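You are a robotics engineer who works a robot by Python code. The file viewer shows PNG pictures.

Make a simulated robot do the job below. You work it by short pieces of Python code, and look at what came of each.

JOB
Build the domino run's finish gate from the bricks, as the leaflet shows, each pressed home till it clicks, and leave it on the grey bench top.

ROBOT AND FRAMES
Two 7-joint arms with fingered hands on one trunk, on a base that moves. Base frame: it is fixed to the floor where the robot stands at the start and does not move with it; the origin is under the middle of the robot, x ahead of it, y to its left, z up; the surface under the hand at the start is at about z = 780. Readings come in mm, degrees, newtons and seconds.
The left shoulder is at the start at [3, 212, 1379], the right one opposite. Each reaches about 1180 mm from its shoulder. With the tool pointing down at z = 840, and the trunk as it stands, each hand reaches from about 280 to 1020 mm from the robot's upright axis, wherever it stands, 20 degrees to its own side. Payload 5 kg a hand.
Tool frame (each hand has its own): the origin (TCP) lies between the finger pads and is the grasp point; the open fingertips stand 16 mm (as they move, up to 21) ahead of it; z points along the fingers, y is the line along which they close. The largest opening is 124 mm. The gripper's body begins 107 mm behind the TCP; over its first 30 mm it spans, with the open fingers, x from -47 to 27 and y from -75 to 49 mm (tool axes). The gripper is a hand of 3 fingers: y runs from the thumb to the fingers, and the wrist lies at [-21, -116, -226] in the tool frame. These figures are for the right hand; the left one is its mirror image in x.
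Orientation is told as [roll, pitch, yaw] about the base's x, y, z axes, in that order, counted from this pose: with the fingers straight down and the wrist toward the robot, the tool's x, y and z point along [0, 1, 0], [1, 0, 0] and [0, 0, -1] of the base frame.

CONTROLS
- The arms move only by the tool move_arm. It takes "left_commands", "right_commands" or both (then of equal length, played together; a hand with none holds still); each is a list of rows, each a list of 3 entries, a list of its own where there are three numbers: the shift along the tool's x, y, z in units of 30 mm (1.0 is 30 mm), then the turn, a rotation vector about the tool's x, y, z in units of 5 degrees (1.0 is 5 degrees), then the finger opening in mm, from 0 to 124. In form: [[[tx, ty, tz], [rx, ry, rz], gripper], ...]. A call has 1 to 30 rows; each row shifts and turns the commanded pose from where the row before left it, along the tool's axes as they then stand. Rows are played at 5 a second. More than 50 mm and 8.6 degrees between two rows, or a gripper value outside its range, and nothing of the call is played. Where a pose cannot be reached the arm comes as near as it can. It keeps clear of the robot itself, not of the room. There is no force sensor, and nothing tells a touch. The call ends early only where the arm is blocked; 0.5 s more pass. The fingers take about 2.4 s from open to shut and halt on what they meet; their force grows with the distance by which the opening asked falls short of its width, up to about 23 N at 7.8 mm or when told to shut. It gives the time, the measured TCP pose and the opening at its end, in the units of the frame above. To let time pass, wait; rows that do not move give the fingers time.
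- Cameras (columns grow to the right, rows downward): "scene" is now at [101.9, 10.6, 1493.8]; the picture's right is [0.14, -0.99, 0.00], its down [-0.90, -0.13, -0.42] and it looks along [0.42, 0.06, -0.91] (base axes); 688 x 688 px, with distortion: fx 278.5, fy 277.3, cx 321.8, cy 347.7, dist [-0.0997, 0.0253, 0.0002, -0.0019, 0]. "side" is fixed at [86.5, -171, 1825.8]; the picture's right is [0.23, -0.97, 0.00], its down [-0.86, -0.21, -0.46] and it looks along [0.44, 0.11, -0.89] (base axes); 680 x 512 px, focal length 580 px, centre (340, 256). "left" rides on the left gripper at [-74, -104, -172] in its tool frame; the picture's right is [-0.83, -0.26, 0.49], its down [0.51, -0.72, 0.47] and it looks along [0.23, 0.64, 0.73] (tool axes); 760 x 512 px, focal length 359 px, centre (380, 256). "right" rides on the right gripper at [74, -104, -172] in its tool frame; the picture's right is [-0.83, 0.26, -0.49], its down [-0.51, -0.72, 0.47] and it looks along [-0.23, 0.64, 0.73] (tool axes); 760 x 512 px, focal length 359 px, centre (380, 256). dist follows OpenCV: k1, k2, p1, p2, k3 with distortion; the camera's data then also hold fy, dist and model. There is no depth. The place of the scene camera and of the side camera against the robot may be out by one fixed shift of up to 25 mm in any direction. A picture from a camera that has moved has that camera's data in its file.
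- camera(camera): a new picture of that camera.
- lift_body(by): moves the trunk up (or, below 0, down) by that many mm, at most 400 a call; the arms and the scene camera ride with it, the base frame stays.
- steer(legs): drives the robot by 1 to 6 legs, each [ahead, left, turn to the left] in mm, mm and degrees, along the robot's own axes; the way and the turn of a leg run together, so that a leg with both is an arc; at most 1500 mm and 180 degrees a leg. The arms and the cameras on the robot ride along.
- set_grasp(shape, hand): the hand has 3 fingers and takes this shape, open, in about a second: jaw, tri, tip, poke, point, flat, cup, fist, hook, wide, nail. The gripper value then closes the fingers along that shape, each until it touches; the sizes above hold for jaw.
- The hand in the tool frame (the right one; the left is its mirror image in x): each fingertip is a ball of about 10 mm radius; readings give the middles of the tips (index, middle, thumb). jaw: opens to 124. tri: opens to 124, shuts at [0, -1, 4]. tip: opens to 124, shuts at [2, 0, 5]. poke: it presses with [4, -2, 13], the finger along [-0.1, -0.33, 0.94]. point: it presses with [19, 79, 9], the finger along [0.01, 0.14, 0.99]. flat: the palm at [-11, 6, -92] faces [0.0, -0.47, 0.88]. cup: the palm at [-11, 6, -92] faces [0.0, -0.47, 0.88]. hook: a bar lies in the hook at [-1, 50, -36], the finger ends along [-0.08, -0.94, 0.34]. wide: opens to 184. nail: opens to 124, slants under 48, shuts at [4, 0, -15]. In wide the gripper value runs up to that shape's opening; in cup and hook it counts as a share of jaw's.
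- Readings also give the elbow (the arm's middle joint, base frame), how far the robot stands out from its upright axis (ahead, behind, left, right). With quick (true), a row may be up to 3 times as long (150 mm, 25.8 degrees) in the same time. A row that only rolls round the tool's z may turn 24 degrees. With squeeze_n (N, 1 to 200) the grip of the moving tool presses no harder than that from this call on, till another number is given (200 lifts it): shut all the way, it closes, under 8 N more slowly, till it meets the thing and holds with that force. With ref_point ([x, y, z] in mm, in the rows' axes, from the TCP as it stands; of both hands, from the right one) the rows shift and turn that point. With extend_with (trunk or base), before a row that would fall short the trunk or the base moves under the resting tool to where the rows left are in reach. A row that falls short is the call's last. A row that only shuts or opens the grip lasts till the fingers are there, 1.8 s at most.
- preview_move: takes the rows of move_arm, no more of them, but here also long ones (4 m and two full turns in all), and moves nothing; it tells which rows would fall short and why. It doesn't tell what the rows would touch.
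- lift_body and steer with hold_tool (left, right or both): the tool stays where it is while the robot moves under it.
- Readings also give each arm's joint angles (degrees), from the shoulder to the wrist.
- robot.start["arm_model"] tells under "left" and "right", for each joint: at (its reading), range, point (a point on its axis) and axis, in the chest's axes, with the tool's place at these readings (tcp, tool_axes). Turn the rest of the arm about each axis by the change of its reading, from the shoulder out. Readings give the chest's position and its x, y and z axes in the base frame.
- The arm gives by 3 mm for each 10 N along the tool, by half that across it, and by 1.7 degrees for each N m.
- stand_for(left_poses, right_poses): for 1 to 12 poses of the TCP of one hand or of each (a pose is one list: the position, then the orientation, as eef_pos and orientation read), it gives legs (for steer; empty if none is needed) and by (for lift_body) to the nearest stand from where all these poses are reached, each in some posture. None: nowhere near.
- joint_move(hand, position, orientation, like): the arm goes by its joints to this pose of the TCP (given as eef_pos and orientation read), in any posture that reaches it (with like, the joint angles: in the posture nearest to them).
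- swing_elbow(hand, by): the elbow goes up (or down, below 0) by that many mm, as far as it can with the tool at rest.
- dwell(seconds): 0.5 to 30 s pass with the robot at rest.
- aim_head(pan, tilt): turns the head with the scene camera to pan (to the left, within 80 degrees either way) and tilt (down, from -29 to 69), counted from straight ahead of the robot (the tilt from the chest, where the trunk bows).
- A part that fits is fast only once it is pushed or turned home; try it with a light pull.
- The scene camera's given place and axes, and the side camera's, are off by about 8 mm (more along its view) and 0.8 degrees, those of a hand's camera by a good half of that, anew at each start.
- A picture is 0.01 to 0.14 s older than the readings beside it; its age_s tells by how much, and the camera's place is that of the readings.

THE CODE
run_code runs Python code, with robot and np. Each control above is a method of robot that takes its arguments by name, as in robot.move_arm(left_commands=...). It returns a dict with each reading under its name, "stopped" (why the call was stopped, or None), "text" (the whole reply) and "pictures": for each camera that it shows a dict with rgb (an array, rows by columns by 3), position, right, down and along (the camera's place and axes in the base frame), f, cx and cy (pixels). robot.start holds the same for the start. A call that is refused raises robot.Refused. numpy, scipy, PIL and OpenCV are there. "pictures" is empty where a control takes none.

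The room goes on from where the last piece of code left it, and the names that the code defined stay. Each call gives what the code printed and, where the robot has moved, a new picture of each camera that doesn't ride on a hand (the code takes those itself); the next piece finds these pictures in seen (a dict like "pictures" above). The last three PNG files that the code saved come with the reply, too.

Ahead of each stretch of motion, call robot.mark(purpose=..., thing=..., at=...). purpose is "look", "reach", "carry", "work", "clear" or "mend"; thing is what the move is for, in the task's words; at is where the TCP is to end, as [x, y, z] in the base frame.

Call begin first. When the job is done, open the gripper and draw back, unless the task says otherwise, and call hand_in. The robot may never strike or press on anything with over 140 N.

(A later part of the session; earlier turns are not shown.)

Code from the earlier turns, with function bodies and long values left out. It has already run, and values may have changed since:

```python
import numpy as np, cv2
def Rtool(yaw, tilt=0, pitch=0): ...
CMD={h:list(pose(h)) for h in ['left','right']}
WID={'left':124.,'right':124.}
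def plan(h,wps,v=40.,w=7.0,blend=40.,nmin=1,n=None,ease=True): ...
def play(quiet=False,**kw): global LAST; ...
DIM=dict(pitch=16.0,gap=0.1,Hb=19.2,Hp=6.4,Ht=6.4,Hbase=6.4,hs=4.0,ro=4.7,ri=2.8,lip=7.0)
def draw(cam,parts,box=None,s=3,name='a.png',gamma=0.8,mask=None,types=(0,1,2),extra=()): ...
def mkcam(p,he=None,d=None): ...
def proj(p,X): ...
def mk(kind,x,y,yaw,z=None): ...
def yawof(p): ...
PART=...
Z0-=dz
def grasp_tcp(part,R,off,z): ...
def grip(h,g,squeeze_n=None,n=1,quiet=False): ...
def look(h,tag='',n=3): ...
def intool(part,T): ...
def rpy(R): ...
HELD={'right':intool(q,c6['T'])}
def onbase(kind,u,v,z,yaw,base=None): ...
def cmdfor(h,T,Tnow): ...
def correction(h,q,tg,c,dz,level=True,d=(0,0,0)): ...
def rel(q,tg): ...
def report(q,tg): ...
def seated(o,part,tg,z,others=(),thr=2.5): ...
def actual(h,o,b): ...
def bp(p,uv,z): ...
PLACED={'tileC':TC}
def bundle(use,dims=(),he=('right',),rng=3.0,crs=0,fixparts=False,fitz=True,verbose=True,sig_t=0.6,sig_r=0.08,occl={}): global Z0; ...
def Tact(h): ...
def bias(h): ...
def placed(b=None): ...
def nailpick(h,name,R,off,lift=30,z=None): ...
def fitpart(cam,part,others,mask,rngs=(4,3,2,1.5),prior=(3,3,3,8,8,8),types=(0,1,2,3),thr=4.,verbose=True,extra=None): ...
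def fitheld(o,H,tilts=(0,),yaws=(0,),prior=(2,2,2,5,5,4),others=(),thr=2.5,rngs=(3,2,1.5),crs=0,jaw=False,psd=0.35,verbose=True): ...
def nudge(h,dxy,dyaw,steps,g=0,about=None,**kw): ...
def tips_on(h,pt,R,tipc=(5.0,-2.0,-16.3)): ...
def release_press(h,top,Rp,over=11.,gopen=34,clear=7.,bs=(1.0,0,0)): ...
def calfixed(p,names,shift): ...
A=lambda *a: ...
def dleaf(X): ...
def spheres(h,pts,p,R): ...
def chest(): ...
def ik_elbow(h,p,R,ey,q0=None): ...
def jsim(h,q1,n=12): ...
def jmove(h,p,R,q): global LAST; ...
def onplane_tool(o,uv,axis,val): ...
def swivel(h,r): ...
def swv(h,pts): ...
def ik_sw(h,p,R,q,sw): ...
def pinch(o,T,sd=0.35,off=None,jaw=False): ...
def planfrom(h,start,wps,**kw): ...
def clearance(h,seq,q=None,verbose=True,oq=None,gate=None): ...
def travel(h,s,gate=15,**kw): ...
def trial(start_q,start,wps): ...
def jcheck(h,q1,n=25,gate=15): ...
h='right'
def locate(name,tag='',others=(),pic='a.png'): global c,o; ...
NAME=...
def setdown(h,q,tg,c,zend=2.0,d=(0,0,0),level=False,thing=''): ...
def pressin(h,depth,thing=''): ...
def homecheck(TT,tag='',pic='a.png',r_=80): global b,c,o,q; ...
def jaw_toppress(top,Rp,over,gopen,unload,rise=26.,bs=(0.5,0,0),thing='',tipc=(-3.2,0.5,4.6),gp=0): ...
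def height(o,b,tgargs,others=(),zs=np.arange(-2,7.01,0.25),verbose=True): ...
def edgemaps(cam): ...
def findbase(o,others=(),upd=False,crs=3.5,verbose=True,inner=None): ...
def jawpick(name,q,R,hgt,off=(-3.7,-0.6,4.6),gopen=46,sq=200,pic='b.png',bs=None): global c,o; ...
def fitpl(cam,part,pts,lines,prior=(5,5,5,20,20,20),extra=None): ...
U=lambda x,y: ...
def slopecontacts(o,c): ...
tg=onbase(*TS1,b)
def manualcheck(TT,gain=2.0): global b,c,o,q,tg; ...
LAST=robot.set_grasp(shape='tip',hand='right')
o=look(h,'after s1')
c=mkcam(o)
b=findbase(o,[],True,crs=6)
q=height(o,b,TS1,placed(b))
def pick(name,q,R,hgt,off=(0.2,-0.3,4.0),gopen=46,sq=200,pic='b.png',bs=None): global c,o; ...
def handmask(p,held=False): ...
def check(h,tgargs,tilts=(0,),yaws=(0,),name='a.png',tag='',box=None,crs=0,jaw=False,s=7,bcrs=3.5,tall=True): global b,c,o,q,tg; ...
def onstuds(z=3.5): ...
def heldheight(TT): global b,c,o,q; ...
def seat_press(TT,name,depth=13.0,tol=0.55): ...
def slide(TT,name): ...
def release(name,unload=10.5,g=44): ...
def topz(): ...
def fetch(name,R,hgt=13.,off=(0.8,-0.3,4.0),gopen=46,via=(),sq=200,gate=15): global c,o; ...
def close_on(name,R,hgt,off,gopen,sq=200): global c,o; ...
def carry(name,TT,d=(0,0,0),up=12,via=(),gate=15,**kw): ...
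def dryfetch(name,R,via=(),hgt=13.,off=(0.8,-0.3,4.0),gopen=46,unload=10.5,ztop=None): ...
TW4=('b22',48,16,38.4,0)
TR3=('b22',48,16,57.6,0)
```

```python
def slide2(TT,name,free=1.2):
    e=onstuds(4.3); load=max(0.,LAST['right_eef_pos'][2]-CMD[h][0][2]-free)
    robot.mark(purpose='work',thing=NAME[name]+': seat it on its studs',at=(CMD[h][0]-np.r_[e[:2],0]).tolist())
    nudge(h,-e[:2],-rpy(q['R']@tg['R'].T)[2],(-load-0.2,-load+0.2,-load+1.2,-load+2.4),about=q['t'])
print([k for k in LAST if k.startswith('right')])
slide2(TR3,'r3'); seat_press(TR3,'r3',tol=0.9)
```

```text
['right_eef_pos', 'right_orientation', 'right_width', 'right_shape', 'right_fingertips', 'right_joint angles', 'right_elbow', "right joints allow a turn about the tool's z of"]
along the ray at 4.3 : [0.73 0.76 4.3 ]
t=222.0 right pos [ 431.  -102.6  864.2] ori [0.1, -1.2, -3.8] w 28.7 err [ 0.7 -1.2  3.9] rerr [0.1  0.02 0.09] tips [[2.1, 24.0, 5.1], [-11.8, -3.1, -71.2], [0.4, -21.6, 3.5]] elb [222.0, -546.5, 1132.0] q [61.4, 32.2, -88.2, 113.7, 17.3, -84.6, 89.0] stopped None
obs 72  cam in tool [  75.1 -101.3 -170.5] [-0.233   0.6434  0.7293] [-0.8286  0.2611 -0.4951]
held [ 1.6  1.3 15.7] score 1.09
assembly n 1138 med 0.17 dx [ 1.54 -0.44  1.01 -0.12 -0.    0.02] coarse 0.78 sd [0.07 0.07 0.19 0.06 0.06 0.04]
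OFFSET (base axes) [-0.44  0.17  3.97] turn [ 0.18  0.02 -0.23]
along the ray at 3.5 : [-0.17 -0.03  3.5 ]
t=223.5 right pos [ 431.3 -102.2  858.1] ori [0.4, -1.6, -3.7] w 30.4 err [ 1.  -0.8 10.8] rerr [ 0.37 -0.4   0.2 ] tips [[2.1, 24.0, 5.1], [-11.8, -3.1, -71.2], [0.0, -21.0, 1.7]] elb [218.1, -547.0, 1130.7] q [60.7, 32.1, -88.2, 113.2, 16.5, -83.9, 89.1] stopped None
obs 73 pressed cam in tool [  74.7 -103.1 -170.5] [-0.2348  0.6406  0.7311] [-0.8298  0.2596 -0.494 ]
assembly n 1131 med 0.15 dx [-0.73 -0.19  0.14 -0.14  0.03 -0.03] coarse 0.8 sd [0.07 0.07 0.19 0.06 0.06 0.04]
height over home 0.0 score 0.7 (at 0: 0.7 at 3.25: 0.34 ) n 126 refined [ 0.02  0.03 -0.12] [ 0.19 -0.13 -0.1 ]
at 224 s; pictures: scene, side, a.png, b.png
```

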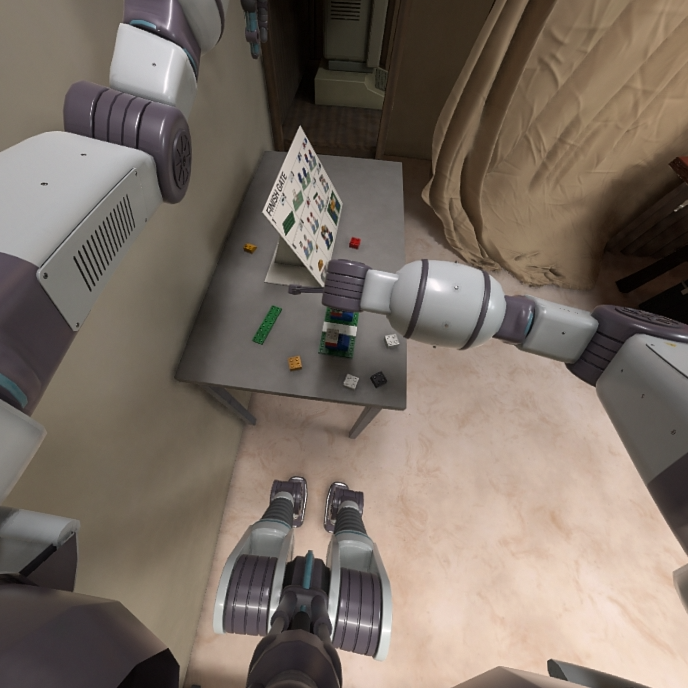

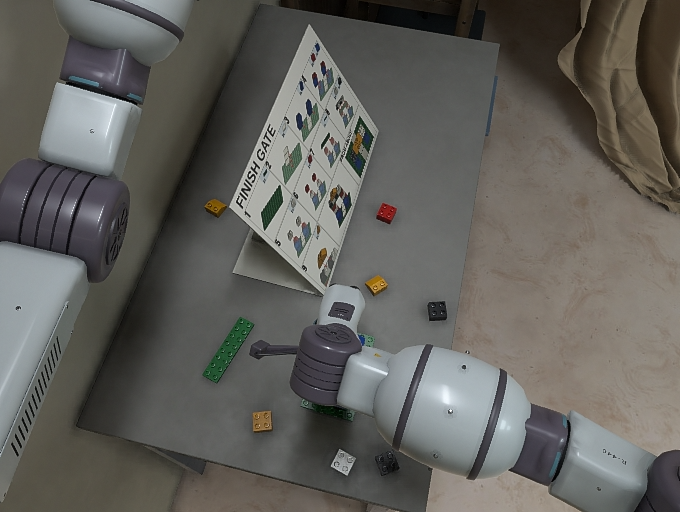

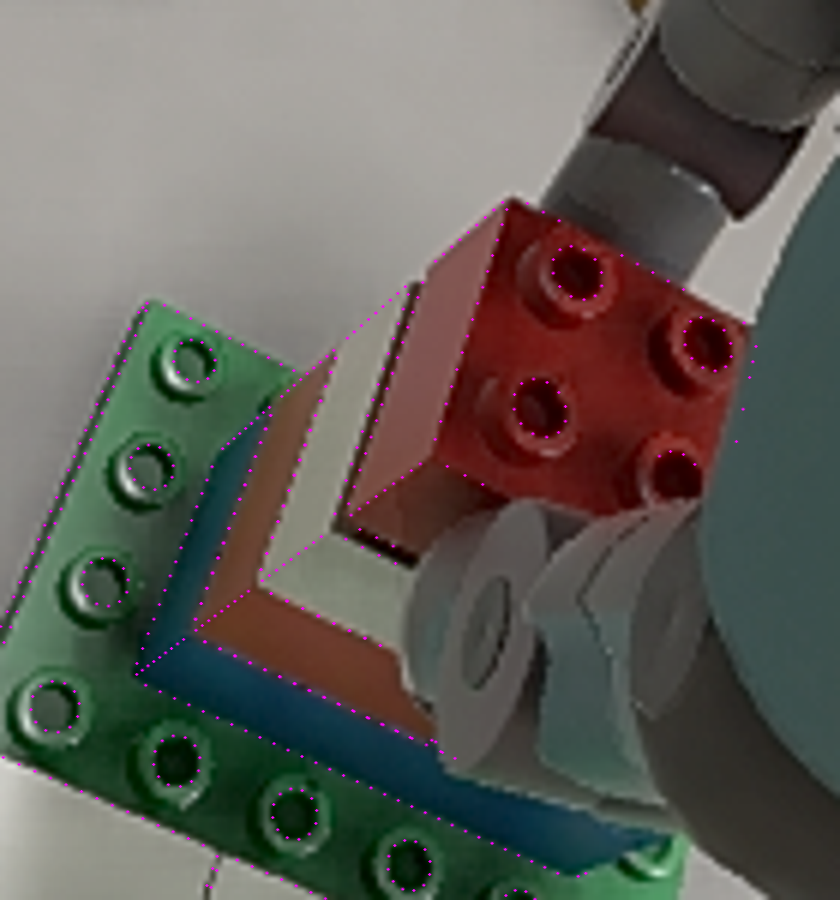

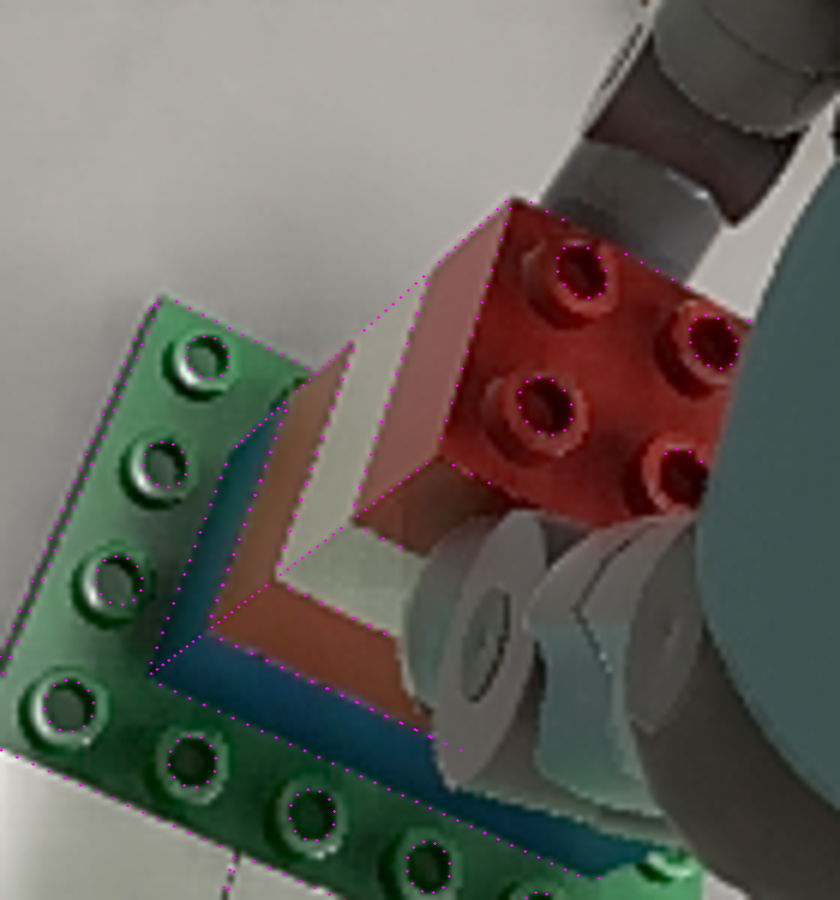

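```python
def pull(name,TT,rise=3.0,free=1.3):
    p0,R1=CMD[h]; load=LAST['right_eef_pos'][2]-p0[2]-free
    robot.mark(purpose='work',thing=NAME[name]+': light pull to check the fit',at=(p0+[0,0,load+rise]).tolist())
    play(right=[(p0+[0,0,z],R1,0) for z in (0.5*load,load,load+rise)])
    global o,c,b,q
    o=look('right','pull',n=4); c=mkcam(o); b=findbase(o,[onbase(*TT)],False); m0=o['mask']; o['mask']=handmask(o,held=True); q=height(o,b,TT,placed(b))
    u=proj(c,q['t']); draw(c,[b,onbase(*TT,b)]+placed(b),(u[0]-110,u[1]-75,u[0]+55,u[1]+110),5,'b.png',mask=o['mask'],gamma=0.7); o['mask']=m0
    print('plate z',(b['t'][2]-Z0).round(2))
pull('r3',TR3)
```

```text
t=224.6 right pos [ 431.9 -102.5  863.6] ori [0.1, -1.3, -3.8] w 30.0 err [ 1.6 -1.1  3.8] rerr [ 0.09 -0.08  0.09] tips [[2.1, 24.0, 5.1], [-11.8, -3.1, -71.2], [0.3, -21.8, 2.4]] elb [220.8, -545.8, 1134.6] q [61.4, 32.2, -88.5, 113.7, 17.1, -84.5, 89.3] stopped None
obs 74 pull cam in tool [  73.8 -103.9 -170.4] [-0.2328  0.6417  0.7307] [-0.8301  0.2603 -0.4932]
assembly n 1156 med 0.19 dx [ 0.45  0.59  3.61  0.98 -0.1   0.62] coarse 0.74 sd [0.07 0.07 0.2  0.07 0.06 0.04]
height over home 0.25 score 0.69 (at 0: 0.68 at 3.25: 0.42 ) n 127 refined [-0.05 -0.07  0.33] [ 0.47 -0.15 -0.08]
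plate z 3.61
at 225 s; pictures: scene, side, b.png
```

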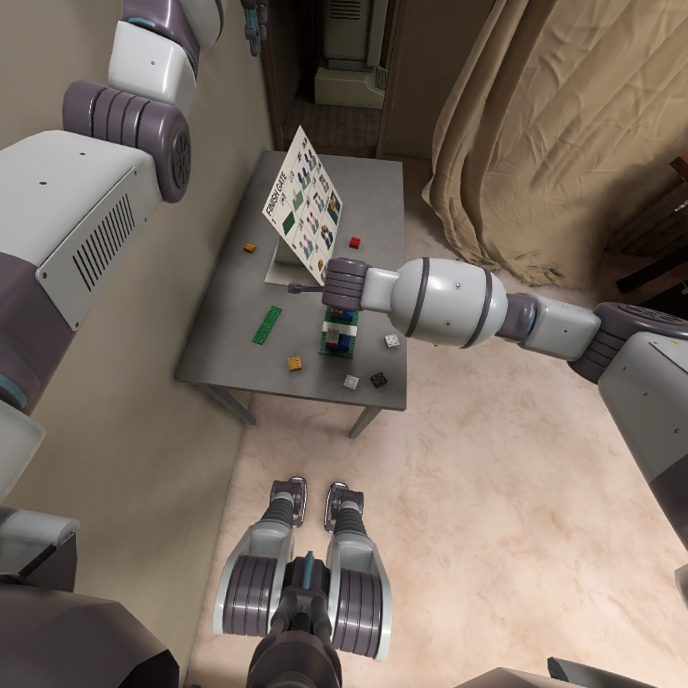

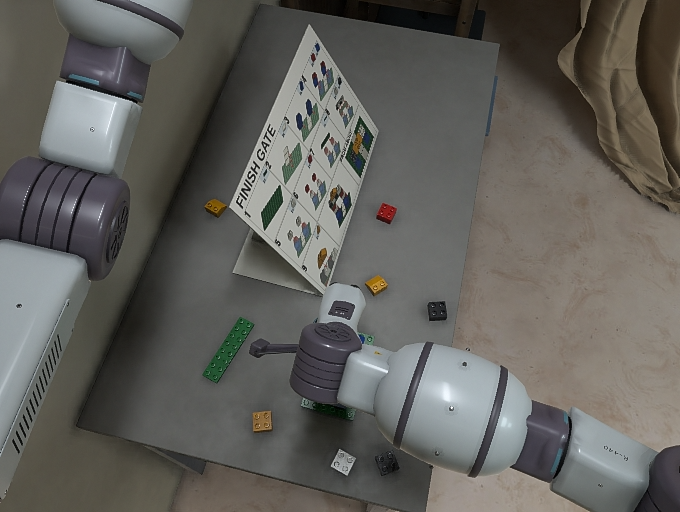

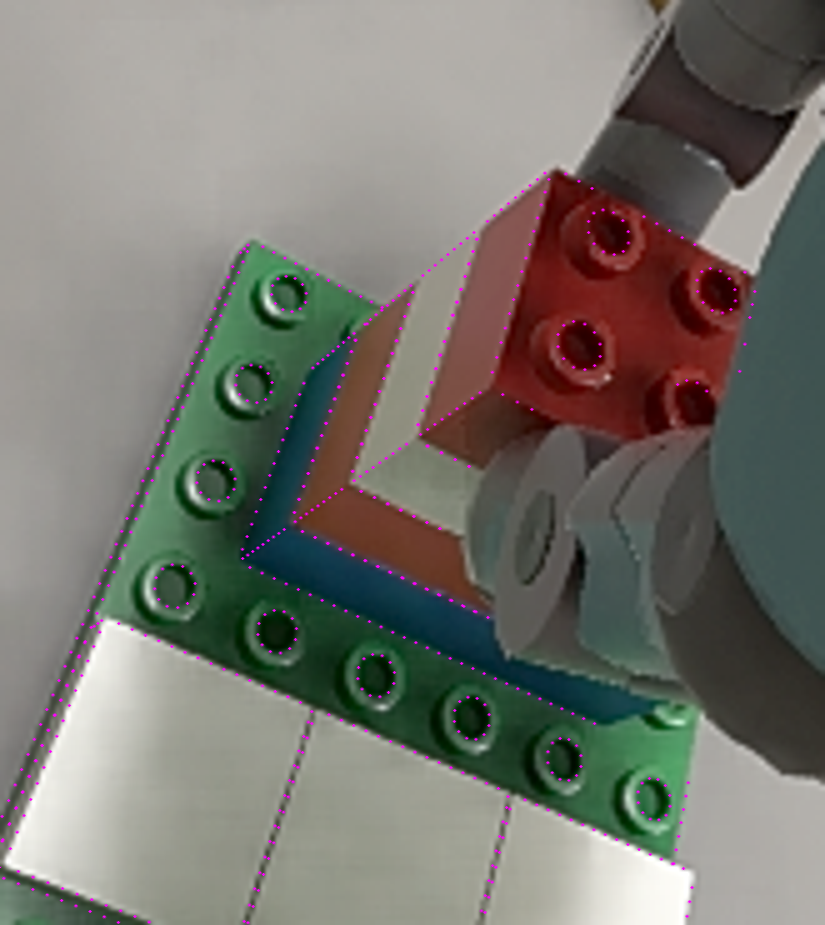

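```python
def setback(name,dz=4.5,g=44):
    p0,R1=CMD[h]; robot.mark(purpose='clear',thing=NAME[name],at=(p0-[0,0,dz]).tolist())
    play(right=[(p0-[0,0,0.6*dz],R1,0),(p0-[0,0,dz],R1,0),(p0-[0,0,dz],R1,g)],quiet=True)
PLACED['r3']=TR3; setback('r3',4.0)
pg=fetch('r4',Rtool(yawof(PART['r4'])),via=[(np.array([540,-140,895.]),None,46)])
TR4=('b22',-48,16,57.6,0)
carry('r4',TR4,via=[(np.array([520,-135,893.]),None,0)])
```

```text
right 17 rows, ik True {'wall': (307, 'cam', 0), 'leaf': (51, 'tip', 16), 'other': (186, 'cam', 1)} end q [ 68.  14. -83.  57.  29. -59.  73.] elbow [ 288. -403. 1151.] swivel 77
obs 75 at r4 cam in tool [  73.4 -102.  -171.4] [-0.2316  0.641   0.7316] [-0.8298  0.2622 -0.4924]
fit b22 n 184 med 0.17 dx [ 0.52 -0.46 -0.67  0.02 -0.04  0.16] sd [0.2  0.2  0.36 0.14 0.14 0.22]
grasp error [-1.3  3.  -0.9]
t=231.6 right pos [ 728.4 -133.1  796.6] ori [0.0, -0.1, -13.0] w 27.8 err [ 0.7 -1.7  2.1] rerr [-0.02 -0.1  -0.21] tips [[2.2, 24.6, 5.0], [-12.6, -3.6, -56.4], [-0.4, -24.2, 3.8]] elb [288.7, -401.1, 1151.8] q [67.3, 14.0, -82.5, 57.5, 28.9, -58.9, 72.8] stopped None
held [ 1.4  0.6 16. ]
right 18 rows, ik True {'wall': (306, 'cam', 17), 'leaf': (55, 'tip', 0), 'other': (188, 'cam', 10)} end q [ 59.  33. -92. 125.  14. -93.  94.] elbow [ 204. -556. 1120.] swivel 72
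t=235.6 right pos [337.1 -97.4 872.7] ori [0.0, -0.4, -3.0] w 27.6 err [0.2 1.2 2.3] rerr [ 0.16 -0.28 -0.24] tips [[1.2, 23.2, 5.0], [-13.1, -3.2, -71.3], [-0.1, -22.6, 3.2]] elb [206.1, -552.4, 1118.5] q [59.4, 33.3, -91.7, 124.5, 14.4, -92.7, 94.0] stopped None
obs 76  cam in tool [  72.8 -103.  -170.5] [-0.2331  0.6403  0.7319] [-0.8288  0.2628 -0.494 ]
held [ 1.3  0.2 15.5] score 1.09
assembly n 1360 med 0.15 dx [-0.93  0.2   0.56 -0.06 -0.07  0.76] coarse 0.76 sd [0.11 0.07 0.17 0.06 0.07 0.04]
OFFSET (base axes) [ 1.11  0.72 12.96] turn [ 0.27  0.98 -0.16]
at 236 s; pictures: scene, side, a.png
```

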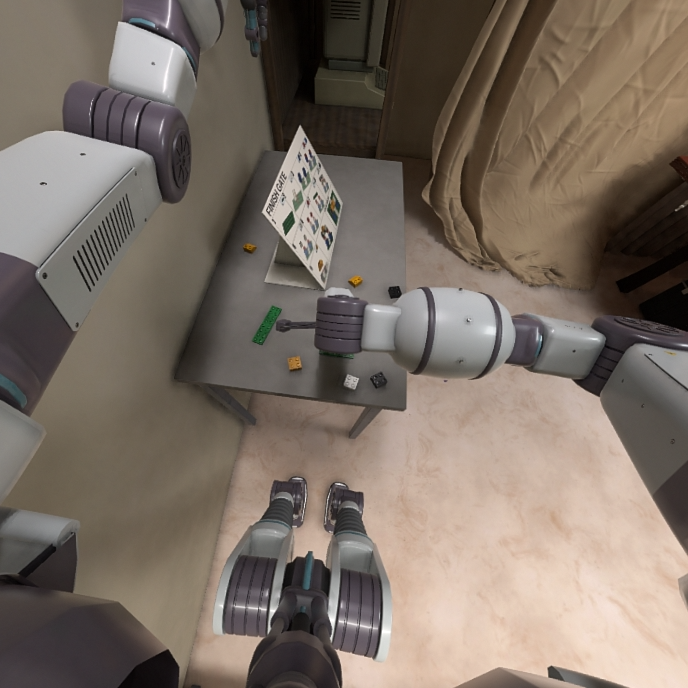

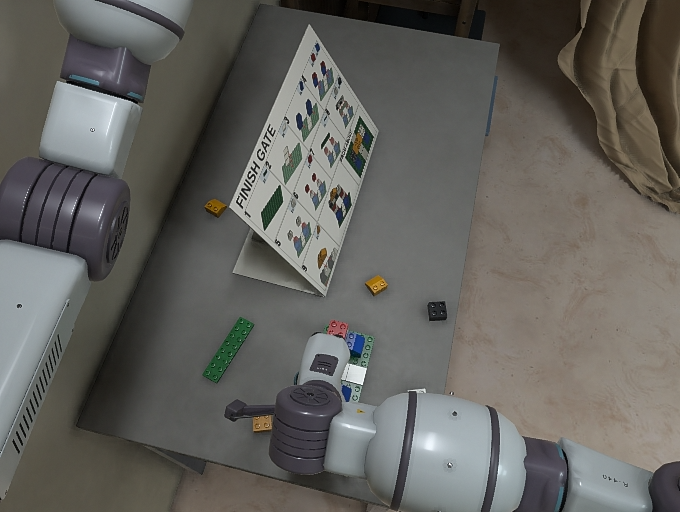

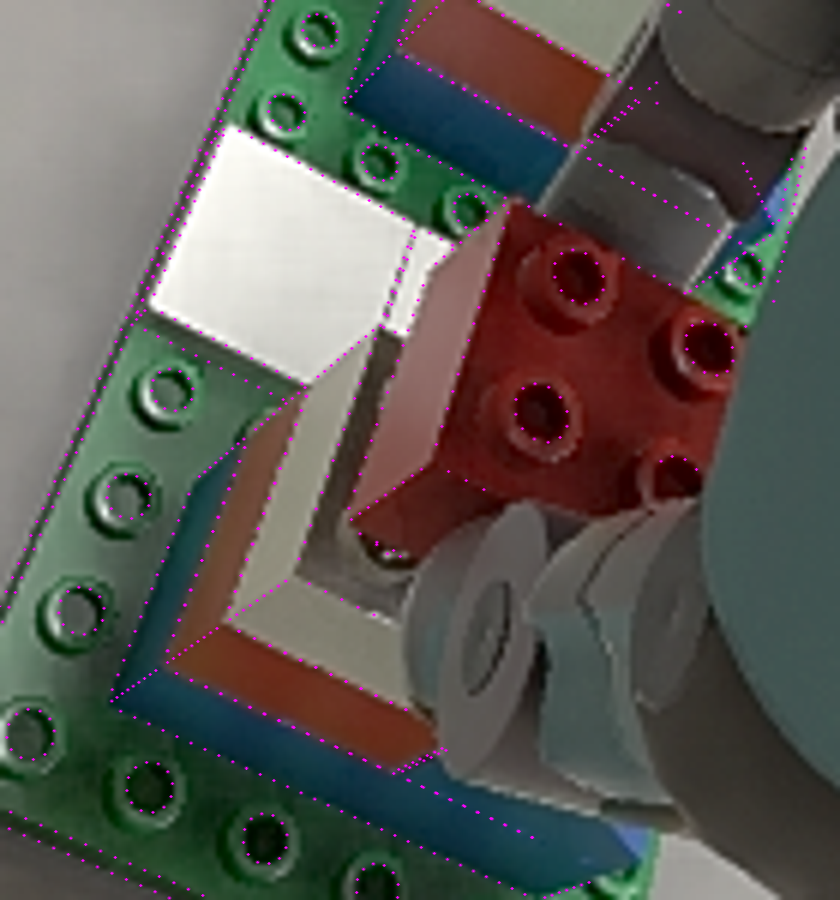

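```python
setdown(h,q,tg,c,2.0,d=(-0.3,0,0),level=True,thing=NAME['r4']); seat_press(TR4,'r4',tol=0.9)
```

```text
t=237.3 right pos [335.3 -99.  861.5] ori [-0.5, -1.2, -2.9] w 27.9 err [0.1 0.2 2.1] rerr [-0.1  -0.07 -0.3 ] tips [[1.2, 23.2, 5.0], [-13.1, -3.2, -71.3], [-0.1, -22.6, 3.2]] elb [201.5, -554.5, 1117.7] q [58.5, 33.2, -92.6, 124.1, 12.3, -92.7, 94.2] stopped None
obs 77  cam in tool [  73.6 -102.6 -172. ] [-0.2337  0.6393  0.7326] [-0.8288  0.2631 -0.4939]
held [ 1.1  0.5 15.4] score 1.11
assembly n 1300 med 0.14 dx [ 0.18 -0.87 -0.57 -0.06  0.04  0.26] coarse 0.78 sd [0.11 0.07 0.17 0.06 0.08 0.04]
OFFSET (base axes) [-0.36  0.16  3.64] turn [-0.64 -0.06 -0.25]
along the ray at 3.5 : [-0.28  0.1   3.5 ]
t=238.6 right pos [ 335.1 -100.3  859. ] ori [-0.2, -1.5, -2.9] w 28.6 err [-0.1 -1.1 12.6] rerr [ 0.18 -0.39 -0.3 ] tips [[1.2, 23.2, 5.0], [-13.1, -3.2, -71.3], [-0.5, -22.0, 2.8]] elb [200.1, -553.9, 1115.6] q [58.0, 33.3, -92.6, 123.7, 11.4, -92.0, 94.2] stopped None
obs 78 pressed cam in tool [  75.2 -103.7 -170.7] [-0.2351  0.6409  0.7309] [-0.8282  0.2615 -0.4957]
assembly n 1261 med 0.14 dx [-0.37 -0.65  0.93 -0.11 -0.01 -0.07] coarse 0.79 sd [0.11 0.07 0.17 0.07 0.08 0.04]
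height over home 0.0 score 0.71 (at 0: 0.71 at 3.25: 0.32 ) n 125 refined [ 0.    0.01 -0.13] [-0.07  0.06 -0.18]
at 239 s; pictures: scene, side, a.png, b.png
```

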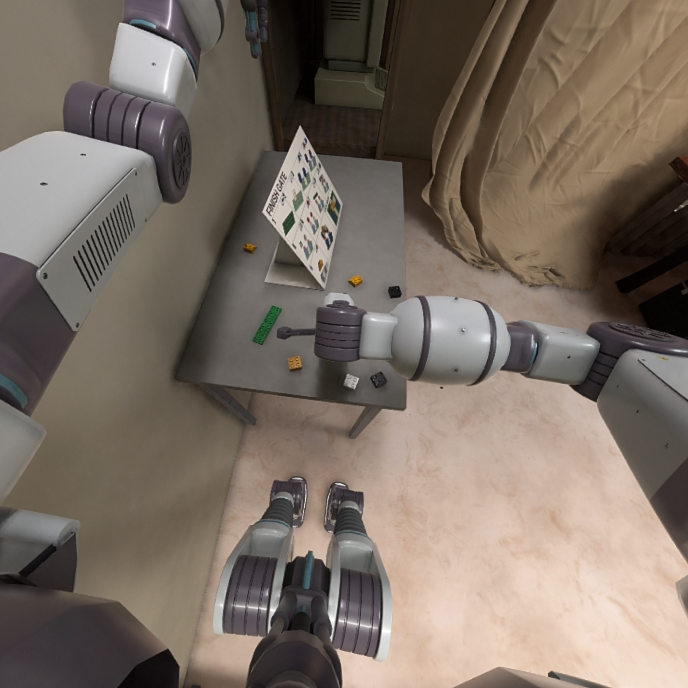

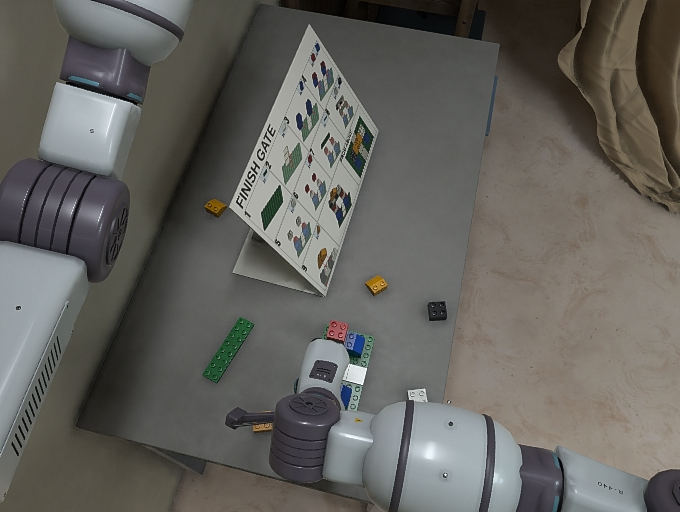

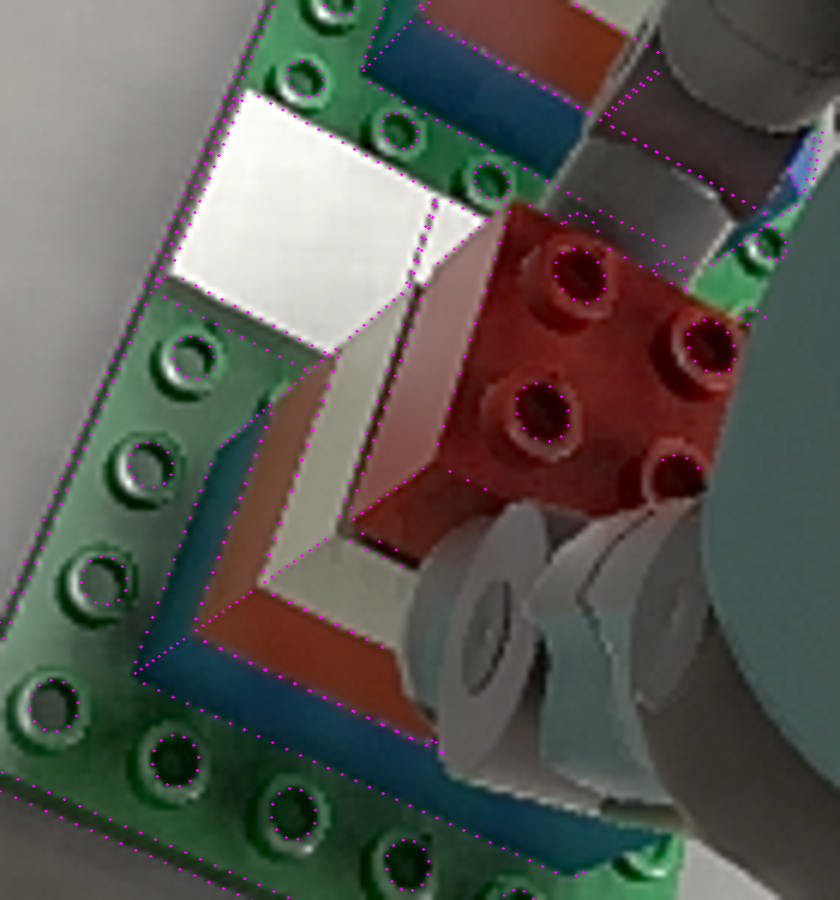

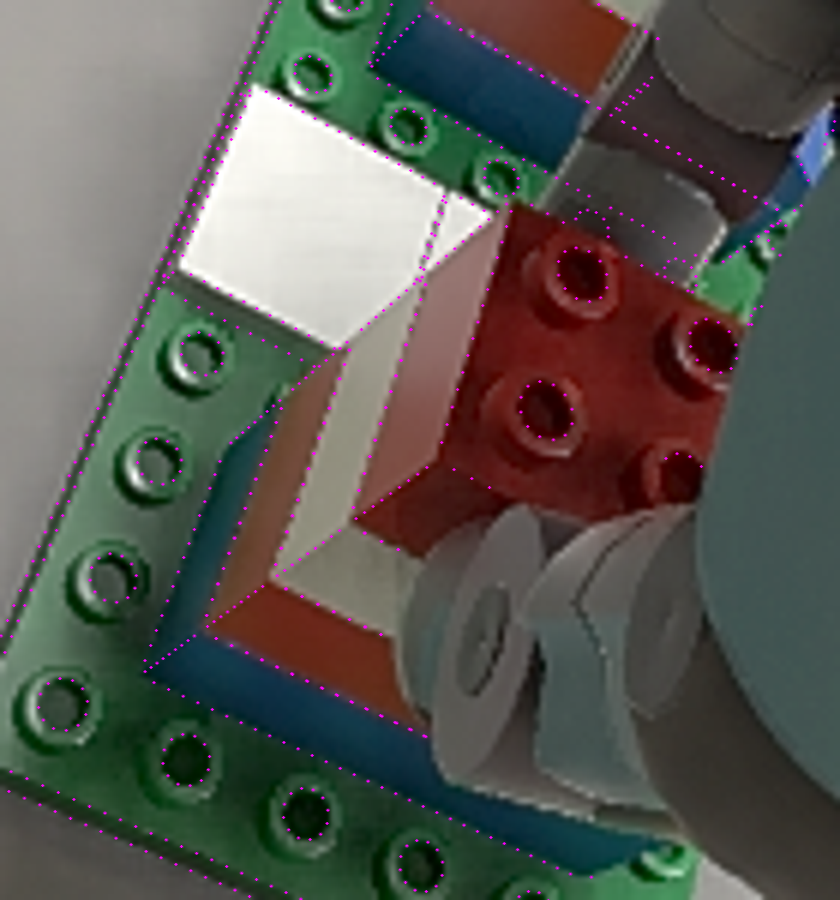

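```python
pull('r4',TR4,rise=2.5,free=1.8)
print(DIM)
```

```text
t=239.7 right pos [ 336.  -100.4  862.2] ori [-0.6, -1.4, -2.9] w 27.6 err [ 0.8 -1.2  2.5] rerr [-0.21 -0.27 -0.31] tips [[1.2, 23.2, 5.0], [-13.1, -3.2, -71.3], [-0.5, -22.0, 2.8]] elb [202.3, -554.7, 1117.6] q [58.6, 33.2, -92.8, 124.1, 12.1, -92.5, 94.4] stopped None
obs 79 pull cam in tool [  74.  -102.2 -171.3] [-0.2296  0.6388  0.7345] [-0.8305  0.2648 -0.4901]
assembly n 1275 med 0.16 dx [ 0.74 -0.5   2.1  -0.09  0.36 -0.19] coarse 0.73 sd [0.12 0.07 0.17 0.07 0.09 0.04]
height over home 0.5 score 0.7 (at 0: 0.68 at 3.25: 0.38 ) n 125 refined [0.02 0.07 0.35] [-0.04  0.23 -0.2 ]
plate z 2.1
{'pitch': 16.0, 'gap': np.float64(0.27175932782415135), 'Hb': 19.2, 'Hp': 6.4, 'Ht': 6.4, 'Hbase': 6.4, 'hs': np.float64(4.224922546707729), 'ro': 4.55, 'ri': np.float64(2.9037217380652316), 'lip': 7.0}
at 240 s; pictures: scene, side, b.png
```

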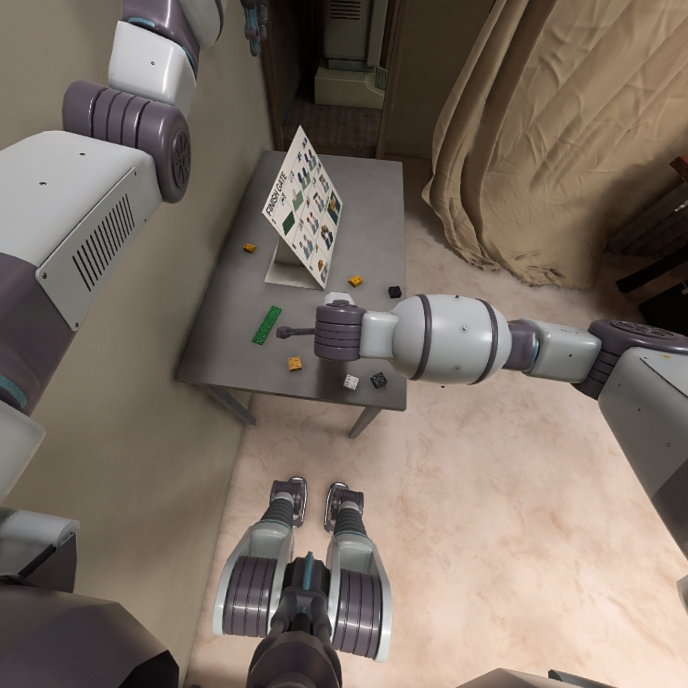

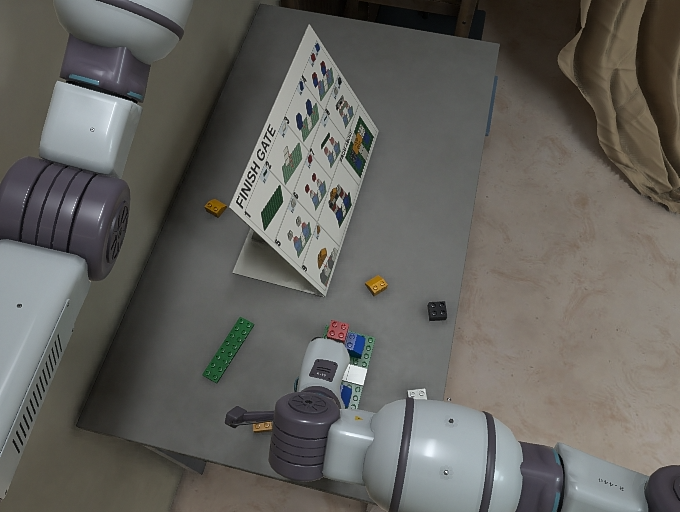

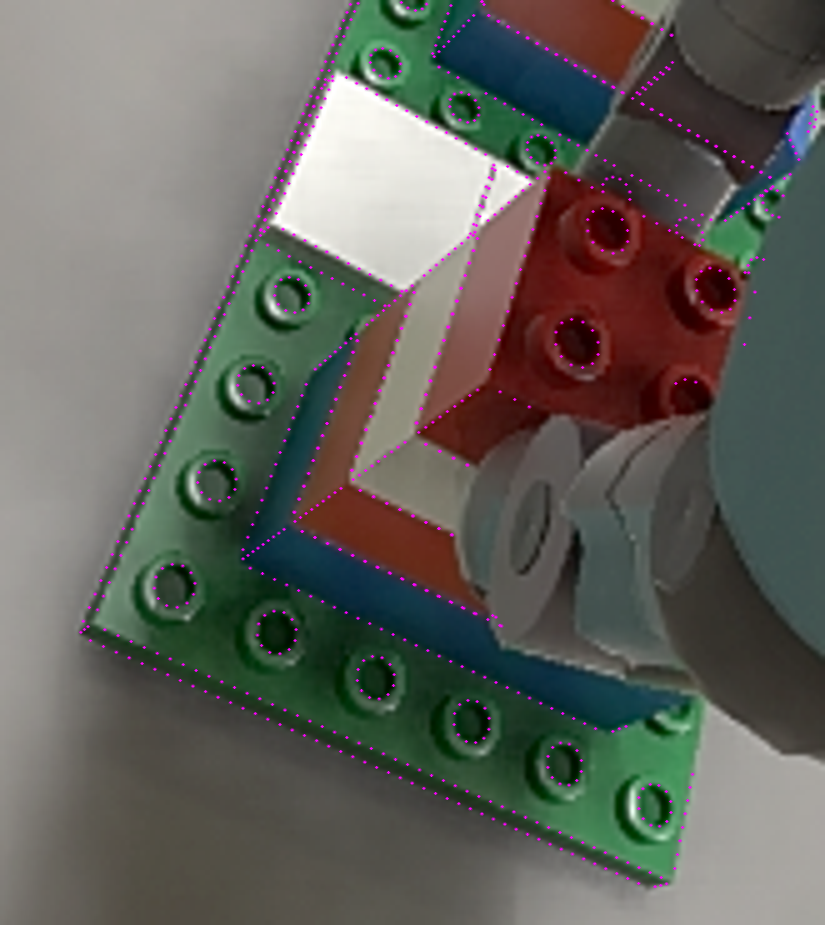

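```python
Rb=Rtool(yawof(PART['beam'])+90); ph=grasp_tcp(PART['beam'],Rb,(4.2,-1.2,-15.6),Z0+9.7); print(ph)
p0=CMD[h][0]
s=plan(h,[(p0+[0,0,34],None,44),(np.r_[ph[:2]+[-8,-30],870],Rb,44),(np.r_[ph[:2],835],Rb,44)],v=40,w=8,blend=20); qq=clearance(h,s)
s2=planfrom(h,s[-1],[(np.r_[ph[:2],773],Rb,43),(np.r_[ph[:2],880],Rb,43),(np.array([384,-100,880.]),Rtool(88),43),(np.array([384,-100,855.]),Rtool(88),43)]); clearance(h,s2,q=qq)
```

```text
[382.63539047  92.53467768 773.11118819]
right 16 rows, ik True {'wall': (147, 'fing', 15), 'leaf': (100, 'fing', 9), 'other': (178, 'wrist', 13)} end q [  80.   17. -110.   97.   56.  -33.   21.] elbow [ 319. -430. 1232.] swivel 95
right 12 rows, ik True {'wall': (147, 'fing', 3), 'leaf': (99, 'hand', 5), 'other': (163, 'wrist', 4)} end q [  89.   36. -119.  106.   91.  -25.  -25.] elbow [ 277. -575. 1309.] swivel 108
at 240 s; pictures: none, as the robot has not moved
```

```python
PLACED['r4']=TR4; setback('r4',3.0)
p0=CMD[h][0]
robot.mark(purpose='reach',thing=NAME['beam'],at=ph.tolist())
s=plan(h,[(p0+[0,0,36],None,44),(np.r_[ph[:2]+[-8,-40],872],Rtool(68),70),(np.r_[ph[:2],828],Rb,84)],v=40,w=8,blend=20)
travel(h,s)
LAST=robot.set_grasp(shape='nail',hand='right'); WID['right']=124.; print(LAST['text'][:600])
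qb=locate('beam')
```

```text
right 13 rows, ik True {'wall': (147, 'fing', 12), 'leaf': (97, 'fing', 7), 'other': (181, 'wrist', 10)} end q [  80.   17. -110.   97.   56.  -33.   20.] elbow [ 318. -429. 1227.] swivel 95
t=244.9 right pos [384.2  92.  827.2] ori [0.0, 0.1, 75.0] w 84.3 err [ 1.6 -0.5 -0.8] rerr [-0.1   0.03 -0.23] tips [[0.2, 50.4, 5.1], [-13.2, -4.2, -57.4], [0.6, -53.1, 4.2]] elb [315.2, -430.4, 1223.7] q [79.0, 17.0, -109.0, 96.6, 56.5, -33.3, 19.4] stopped None
time_s: 245.8
left_eef_pos: [848.6, 141.4, 1262.4]
left_orientation: [0.1, 0.0, 2.9]
left_width: 73.8
left_shape: nail
left_fingertips: [[-0.5, 47.2, 5.3], [13.3, -5.1, -57.0], [-0.8, -49.3, 4.4]]
left_joint angles: [81.0, 9.8, -13.3, 49.4, 13.8, -85.1, 6.1]
left_elbow: [340.1, 175.5, 1283.0]
right_eef_pos: [384.5, 91.9, 827.3]
right_orientation: [0.0, 0.1, 74.9]
right_width: 111.1
right_shape: nail
right_fingertips: [[-0.1, 65.6, 3.1], [-13.2, -4.2, -57.4], [0.1, -71.7, 1.7]]
right_joint angles: [78.9, 17.1, -108.9, 96.7, 56.3, -33.3, 19.6]
right_elbow: [312.8, -432.6, 1226.5]
trunk travel le
obs 80 hover beam cam in tool [  73.7 -105.6 -173.2] [-0.2311  0.6427  0.7304] [-0.8292  0.2627 -0.4936]
fit beam n 469 med 0.19 dx [ 0.12 -0.54  0.38  0.1   0.02 -0.04] sd [0.09 0.1  0.23 0.13 0.14 0.08]
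beam [377.6  92.5 779.4] -14.8 was [378.3  92.4 779. ] -14.8 bias [ 1.8 -1.4 -0. ]
at 246 s; pictures: scene, side, a.png
```

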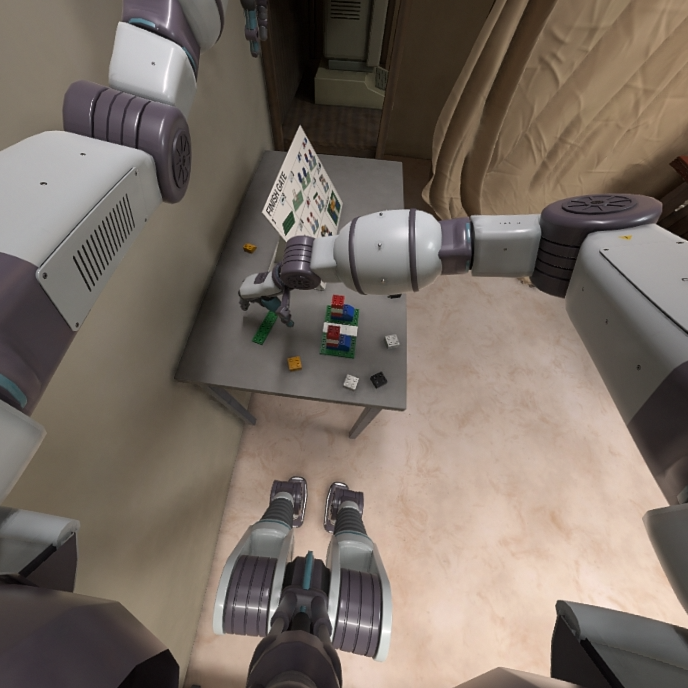

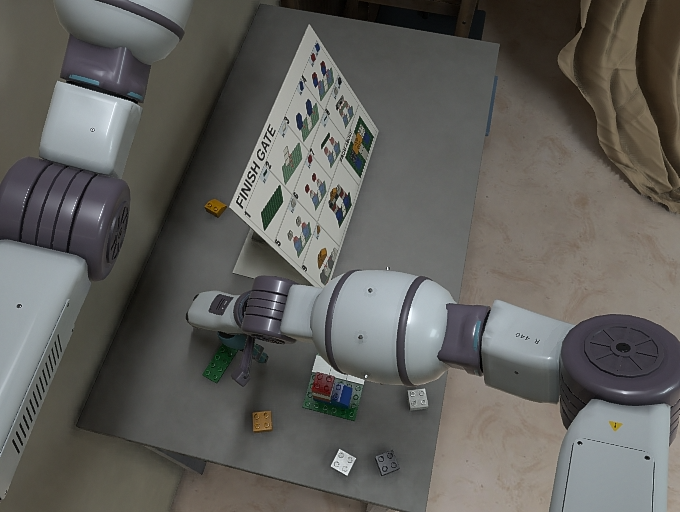

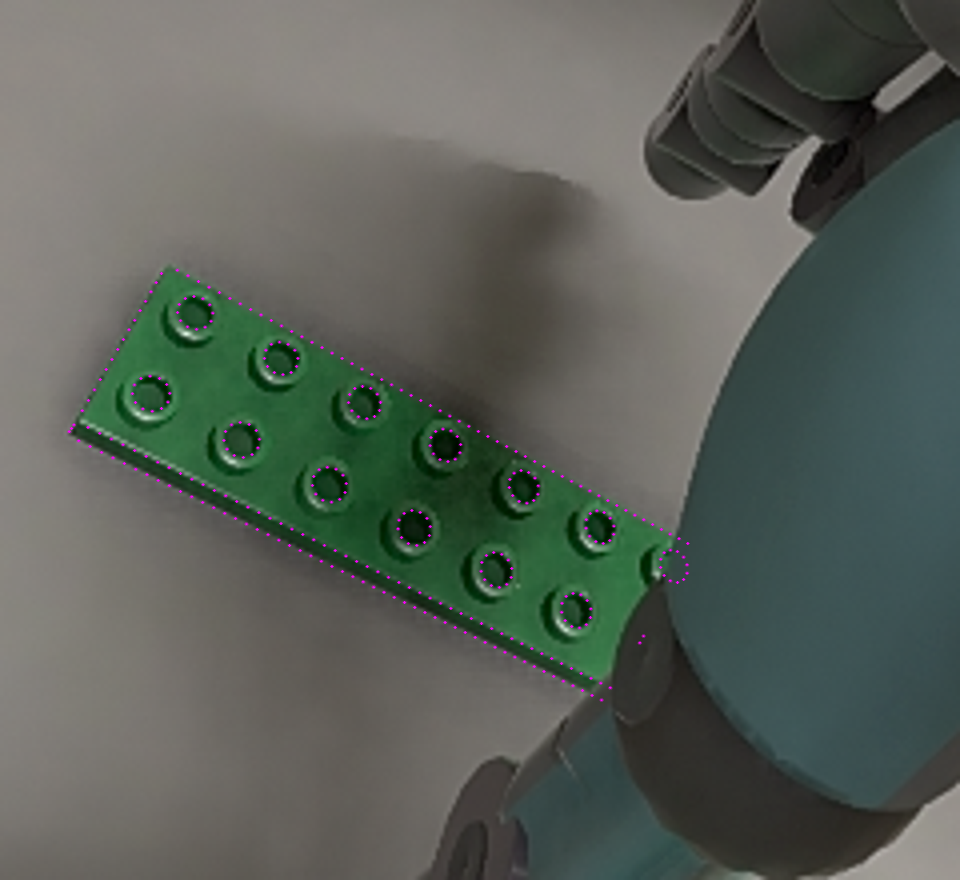

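```python
PART['beam']=mk('beam',qb['t'][0],qb['t'][1],yawof(qb))
off=np.array((4.2,-1.2,-15.6)); pg=grasp_tcp(PART['beam'],Rb,off,Z0+9.7); pg[:2]-=[1.4,-0.8]; pg[2]=773.0; print(pg)
robot.mark(purpose='reach',thing=NAME['beam'],at=pg.tolist())
p0=CMD[h][0]; s=[]
zs=[826,823,820,817,814,811,808,804,798,790,782,776.5,773.8,773]; gs=[108,96,84,72,61,51,44,43,43,43,43,43,43,43]
for i,(z,g) in enumerate(zip(zs,gs)):
    f_=min(1,(i+1)/6); s.append((np.r_[p0[:2]+(pg[:2]-p0[:2])*f_,z],Rb,g))
travel(h,s)
grip(h,0,squeeze_n=5)
o=look(h,'beam gripped'); c=mkcam(o); q=fitpart(c,dict(PART['beam']),[],o['mask'],prior=(3,3,1,3,3,3),rngs=(3,2,1.5))
HELD[h]=intool(q,c['T']); print(q['t'].round(1),rpy(q['R']),HELD[h]['t'].round(1))
u=proj(c,q['t']); draw(c,[q],(u[0]-150,u[1]-110,u[0]+110,u[1]+110),4,'a.png',mask=o['mask'])
```

```text
[380.5289071   93.35986266 773.        ]
right 14 rows, ik True {'wall': (146, 'fing', 2), 'leaf': (103, 'hand', 0), 'other': (188, 'wrist', 0)} end q [  75.   15. -110.   92.   54.  -30.   18.] elbow [ 306. -418. 1191.] swivel 94
t=249.1 right pos [381.1  92.1 775.2] ori [0.0, 0.0, 74.9] w 43.2 err [ 0.6 -1.3  2.2] rerr [ 0.    0.   -0.33] tips [[2.9, 32.3, -15.4], [-13.2, -4.2, -57.4], [1.9, -31.8, -15.6]] elb [306.7, -420.1, 1195.3] q [75.1, 15.6, -110.4, 91.7, 54.1, -30.0, 18.6] stopped None
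t=250.8 right pos [381.2  91.7 775.1] ori [0.0, 0.1, 74.9] w 25.5 err [ 0.7 -1.7  2.1] rerr [-0.1   0.03 -0.33] tips [[5.2, 21.9, -14.5], [-12.7, -5.3, -64.0], [2.6, -26.0, -16.0]] elb [306.7, -420.1, 1195.3] q [75.1, 15.6, -110.4, 91.7, 54.1, -30.1, 18.6] stopped None
obs 81 beam gripped cam in tool [  72.2 -103.2 -171.9] [-0.23    0.6421  0.7313] [-0.8294  0.2637 -0.4925]
fit beam n 338 med 0.18 dx [-0.73 -0.36  0.87  0.33  0.21  0.55] sd [0.09 0.17 0.27 0.29 0.28 0.16]
[376.8  92.1 779.9] [  0.27   0.29 -14.26] [ 5.2 -1.2 -4.8]
at 251 s; pictures: scene, side, a.png
```

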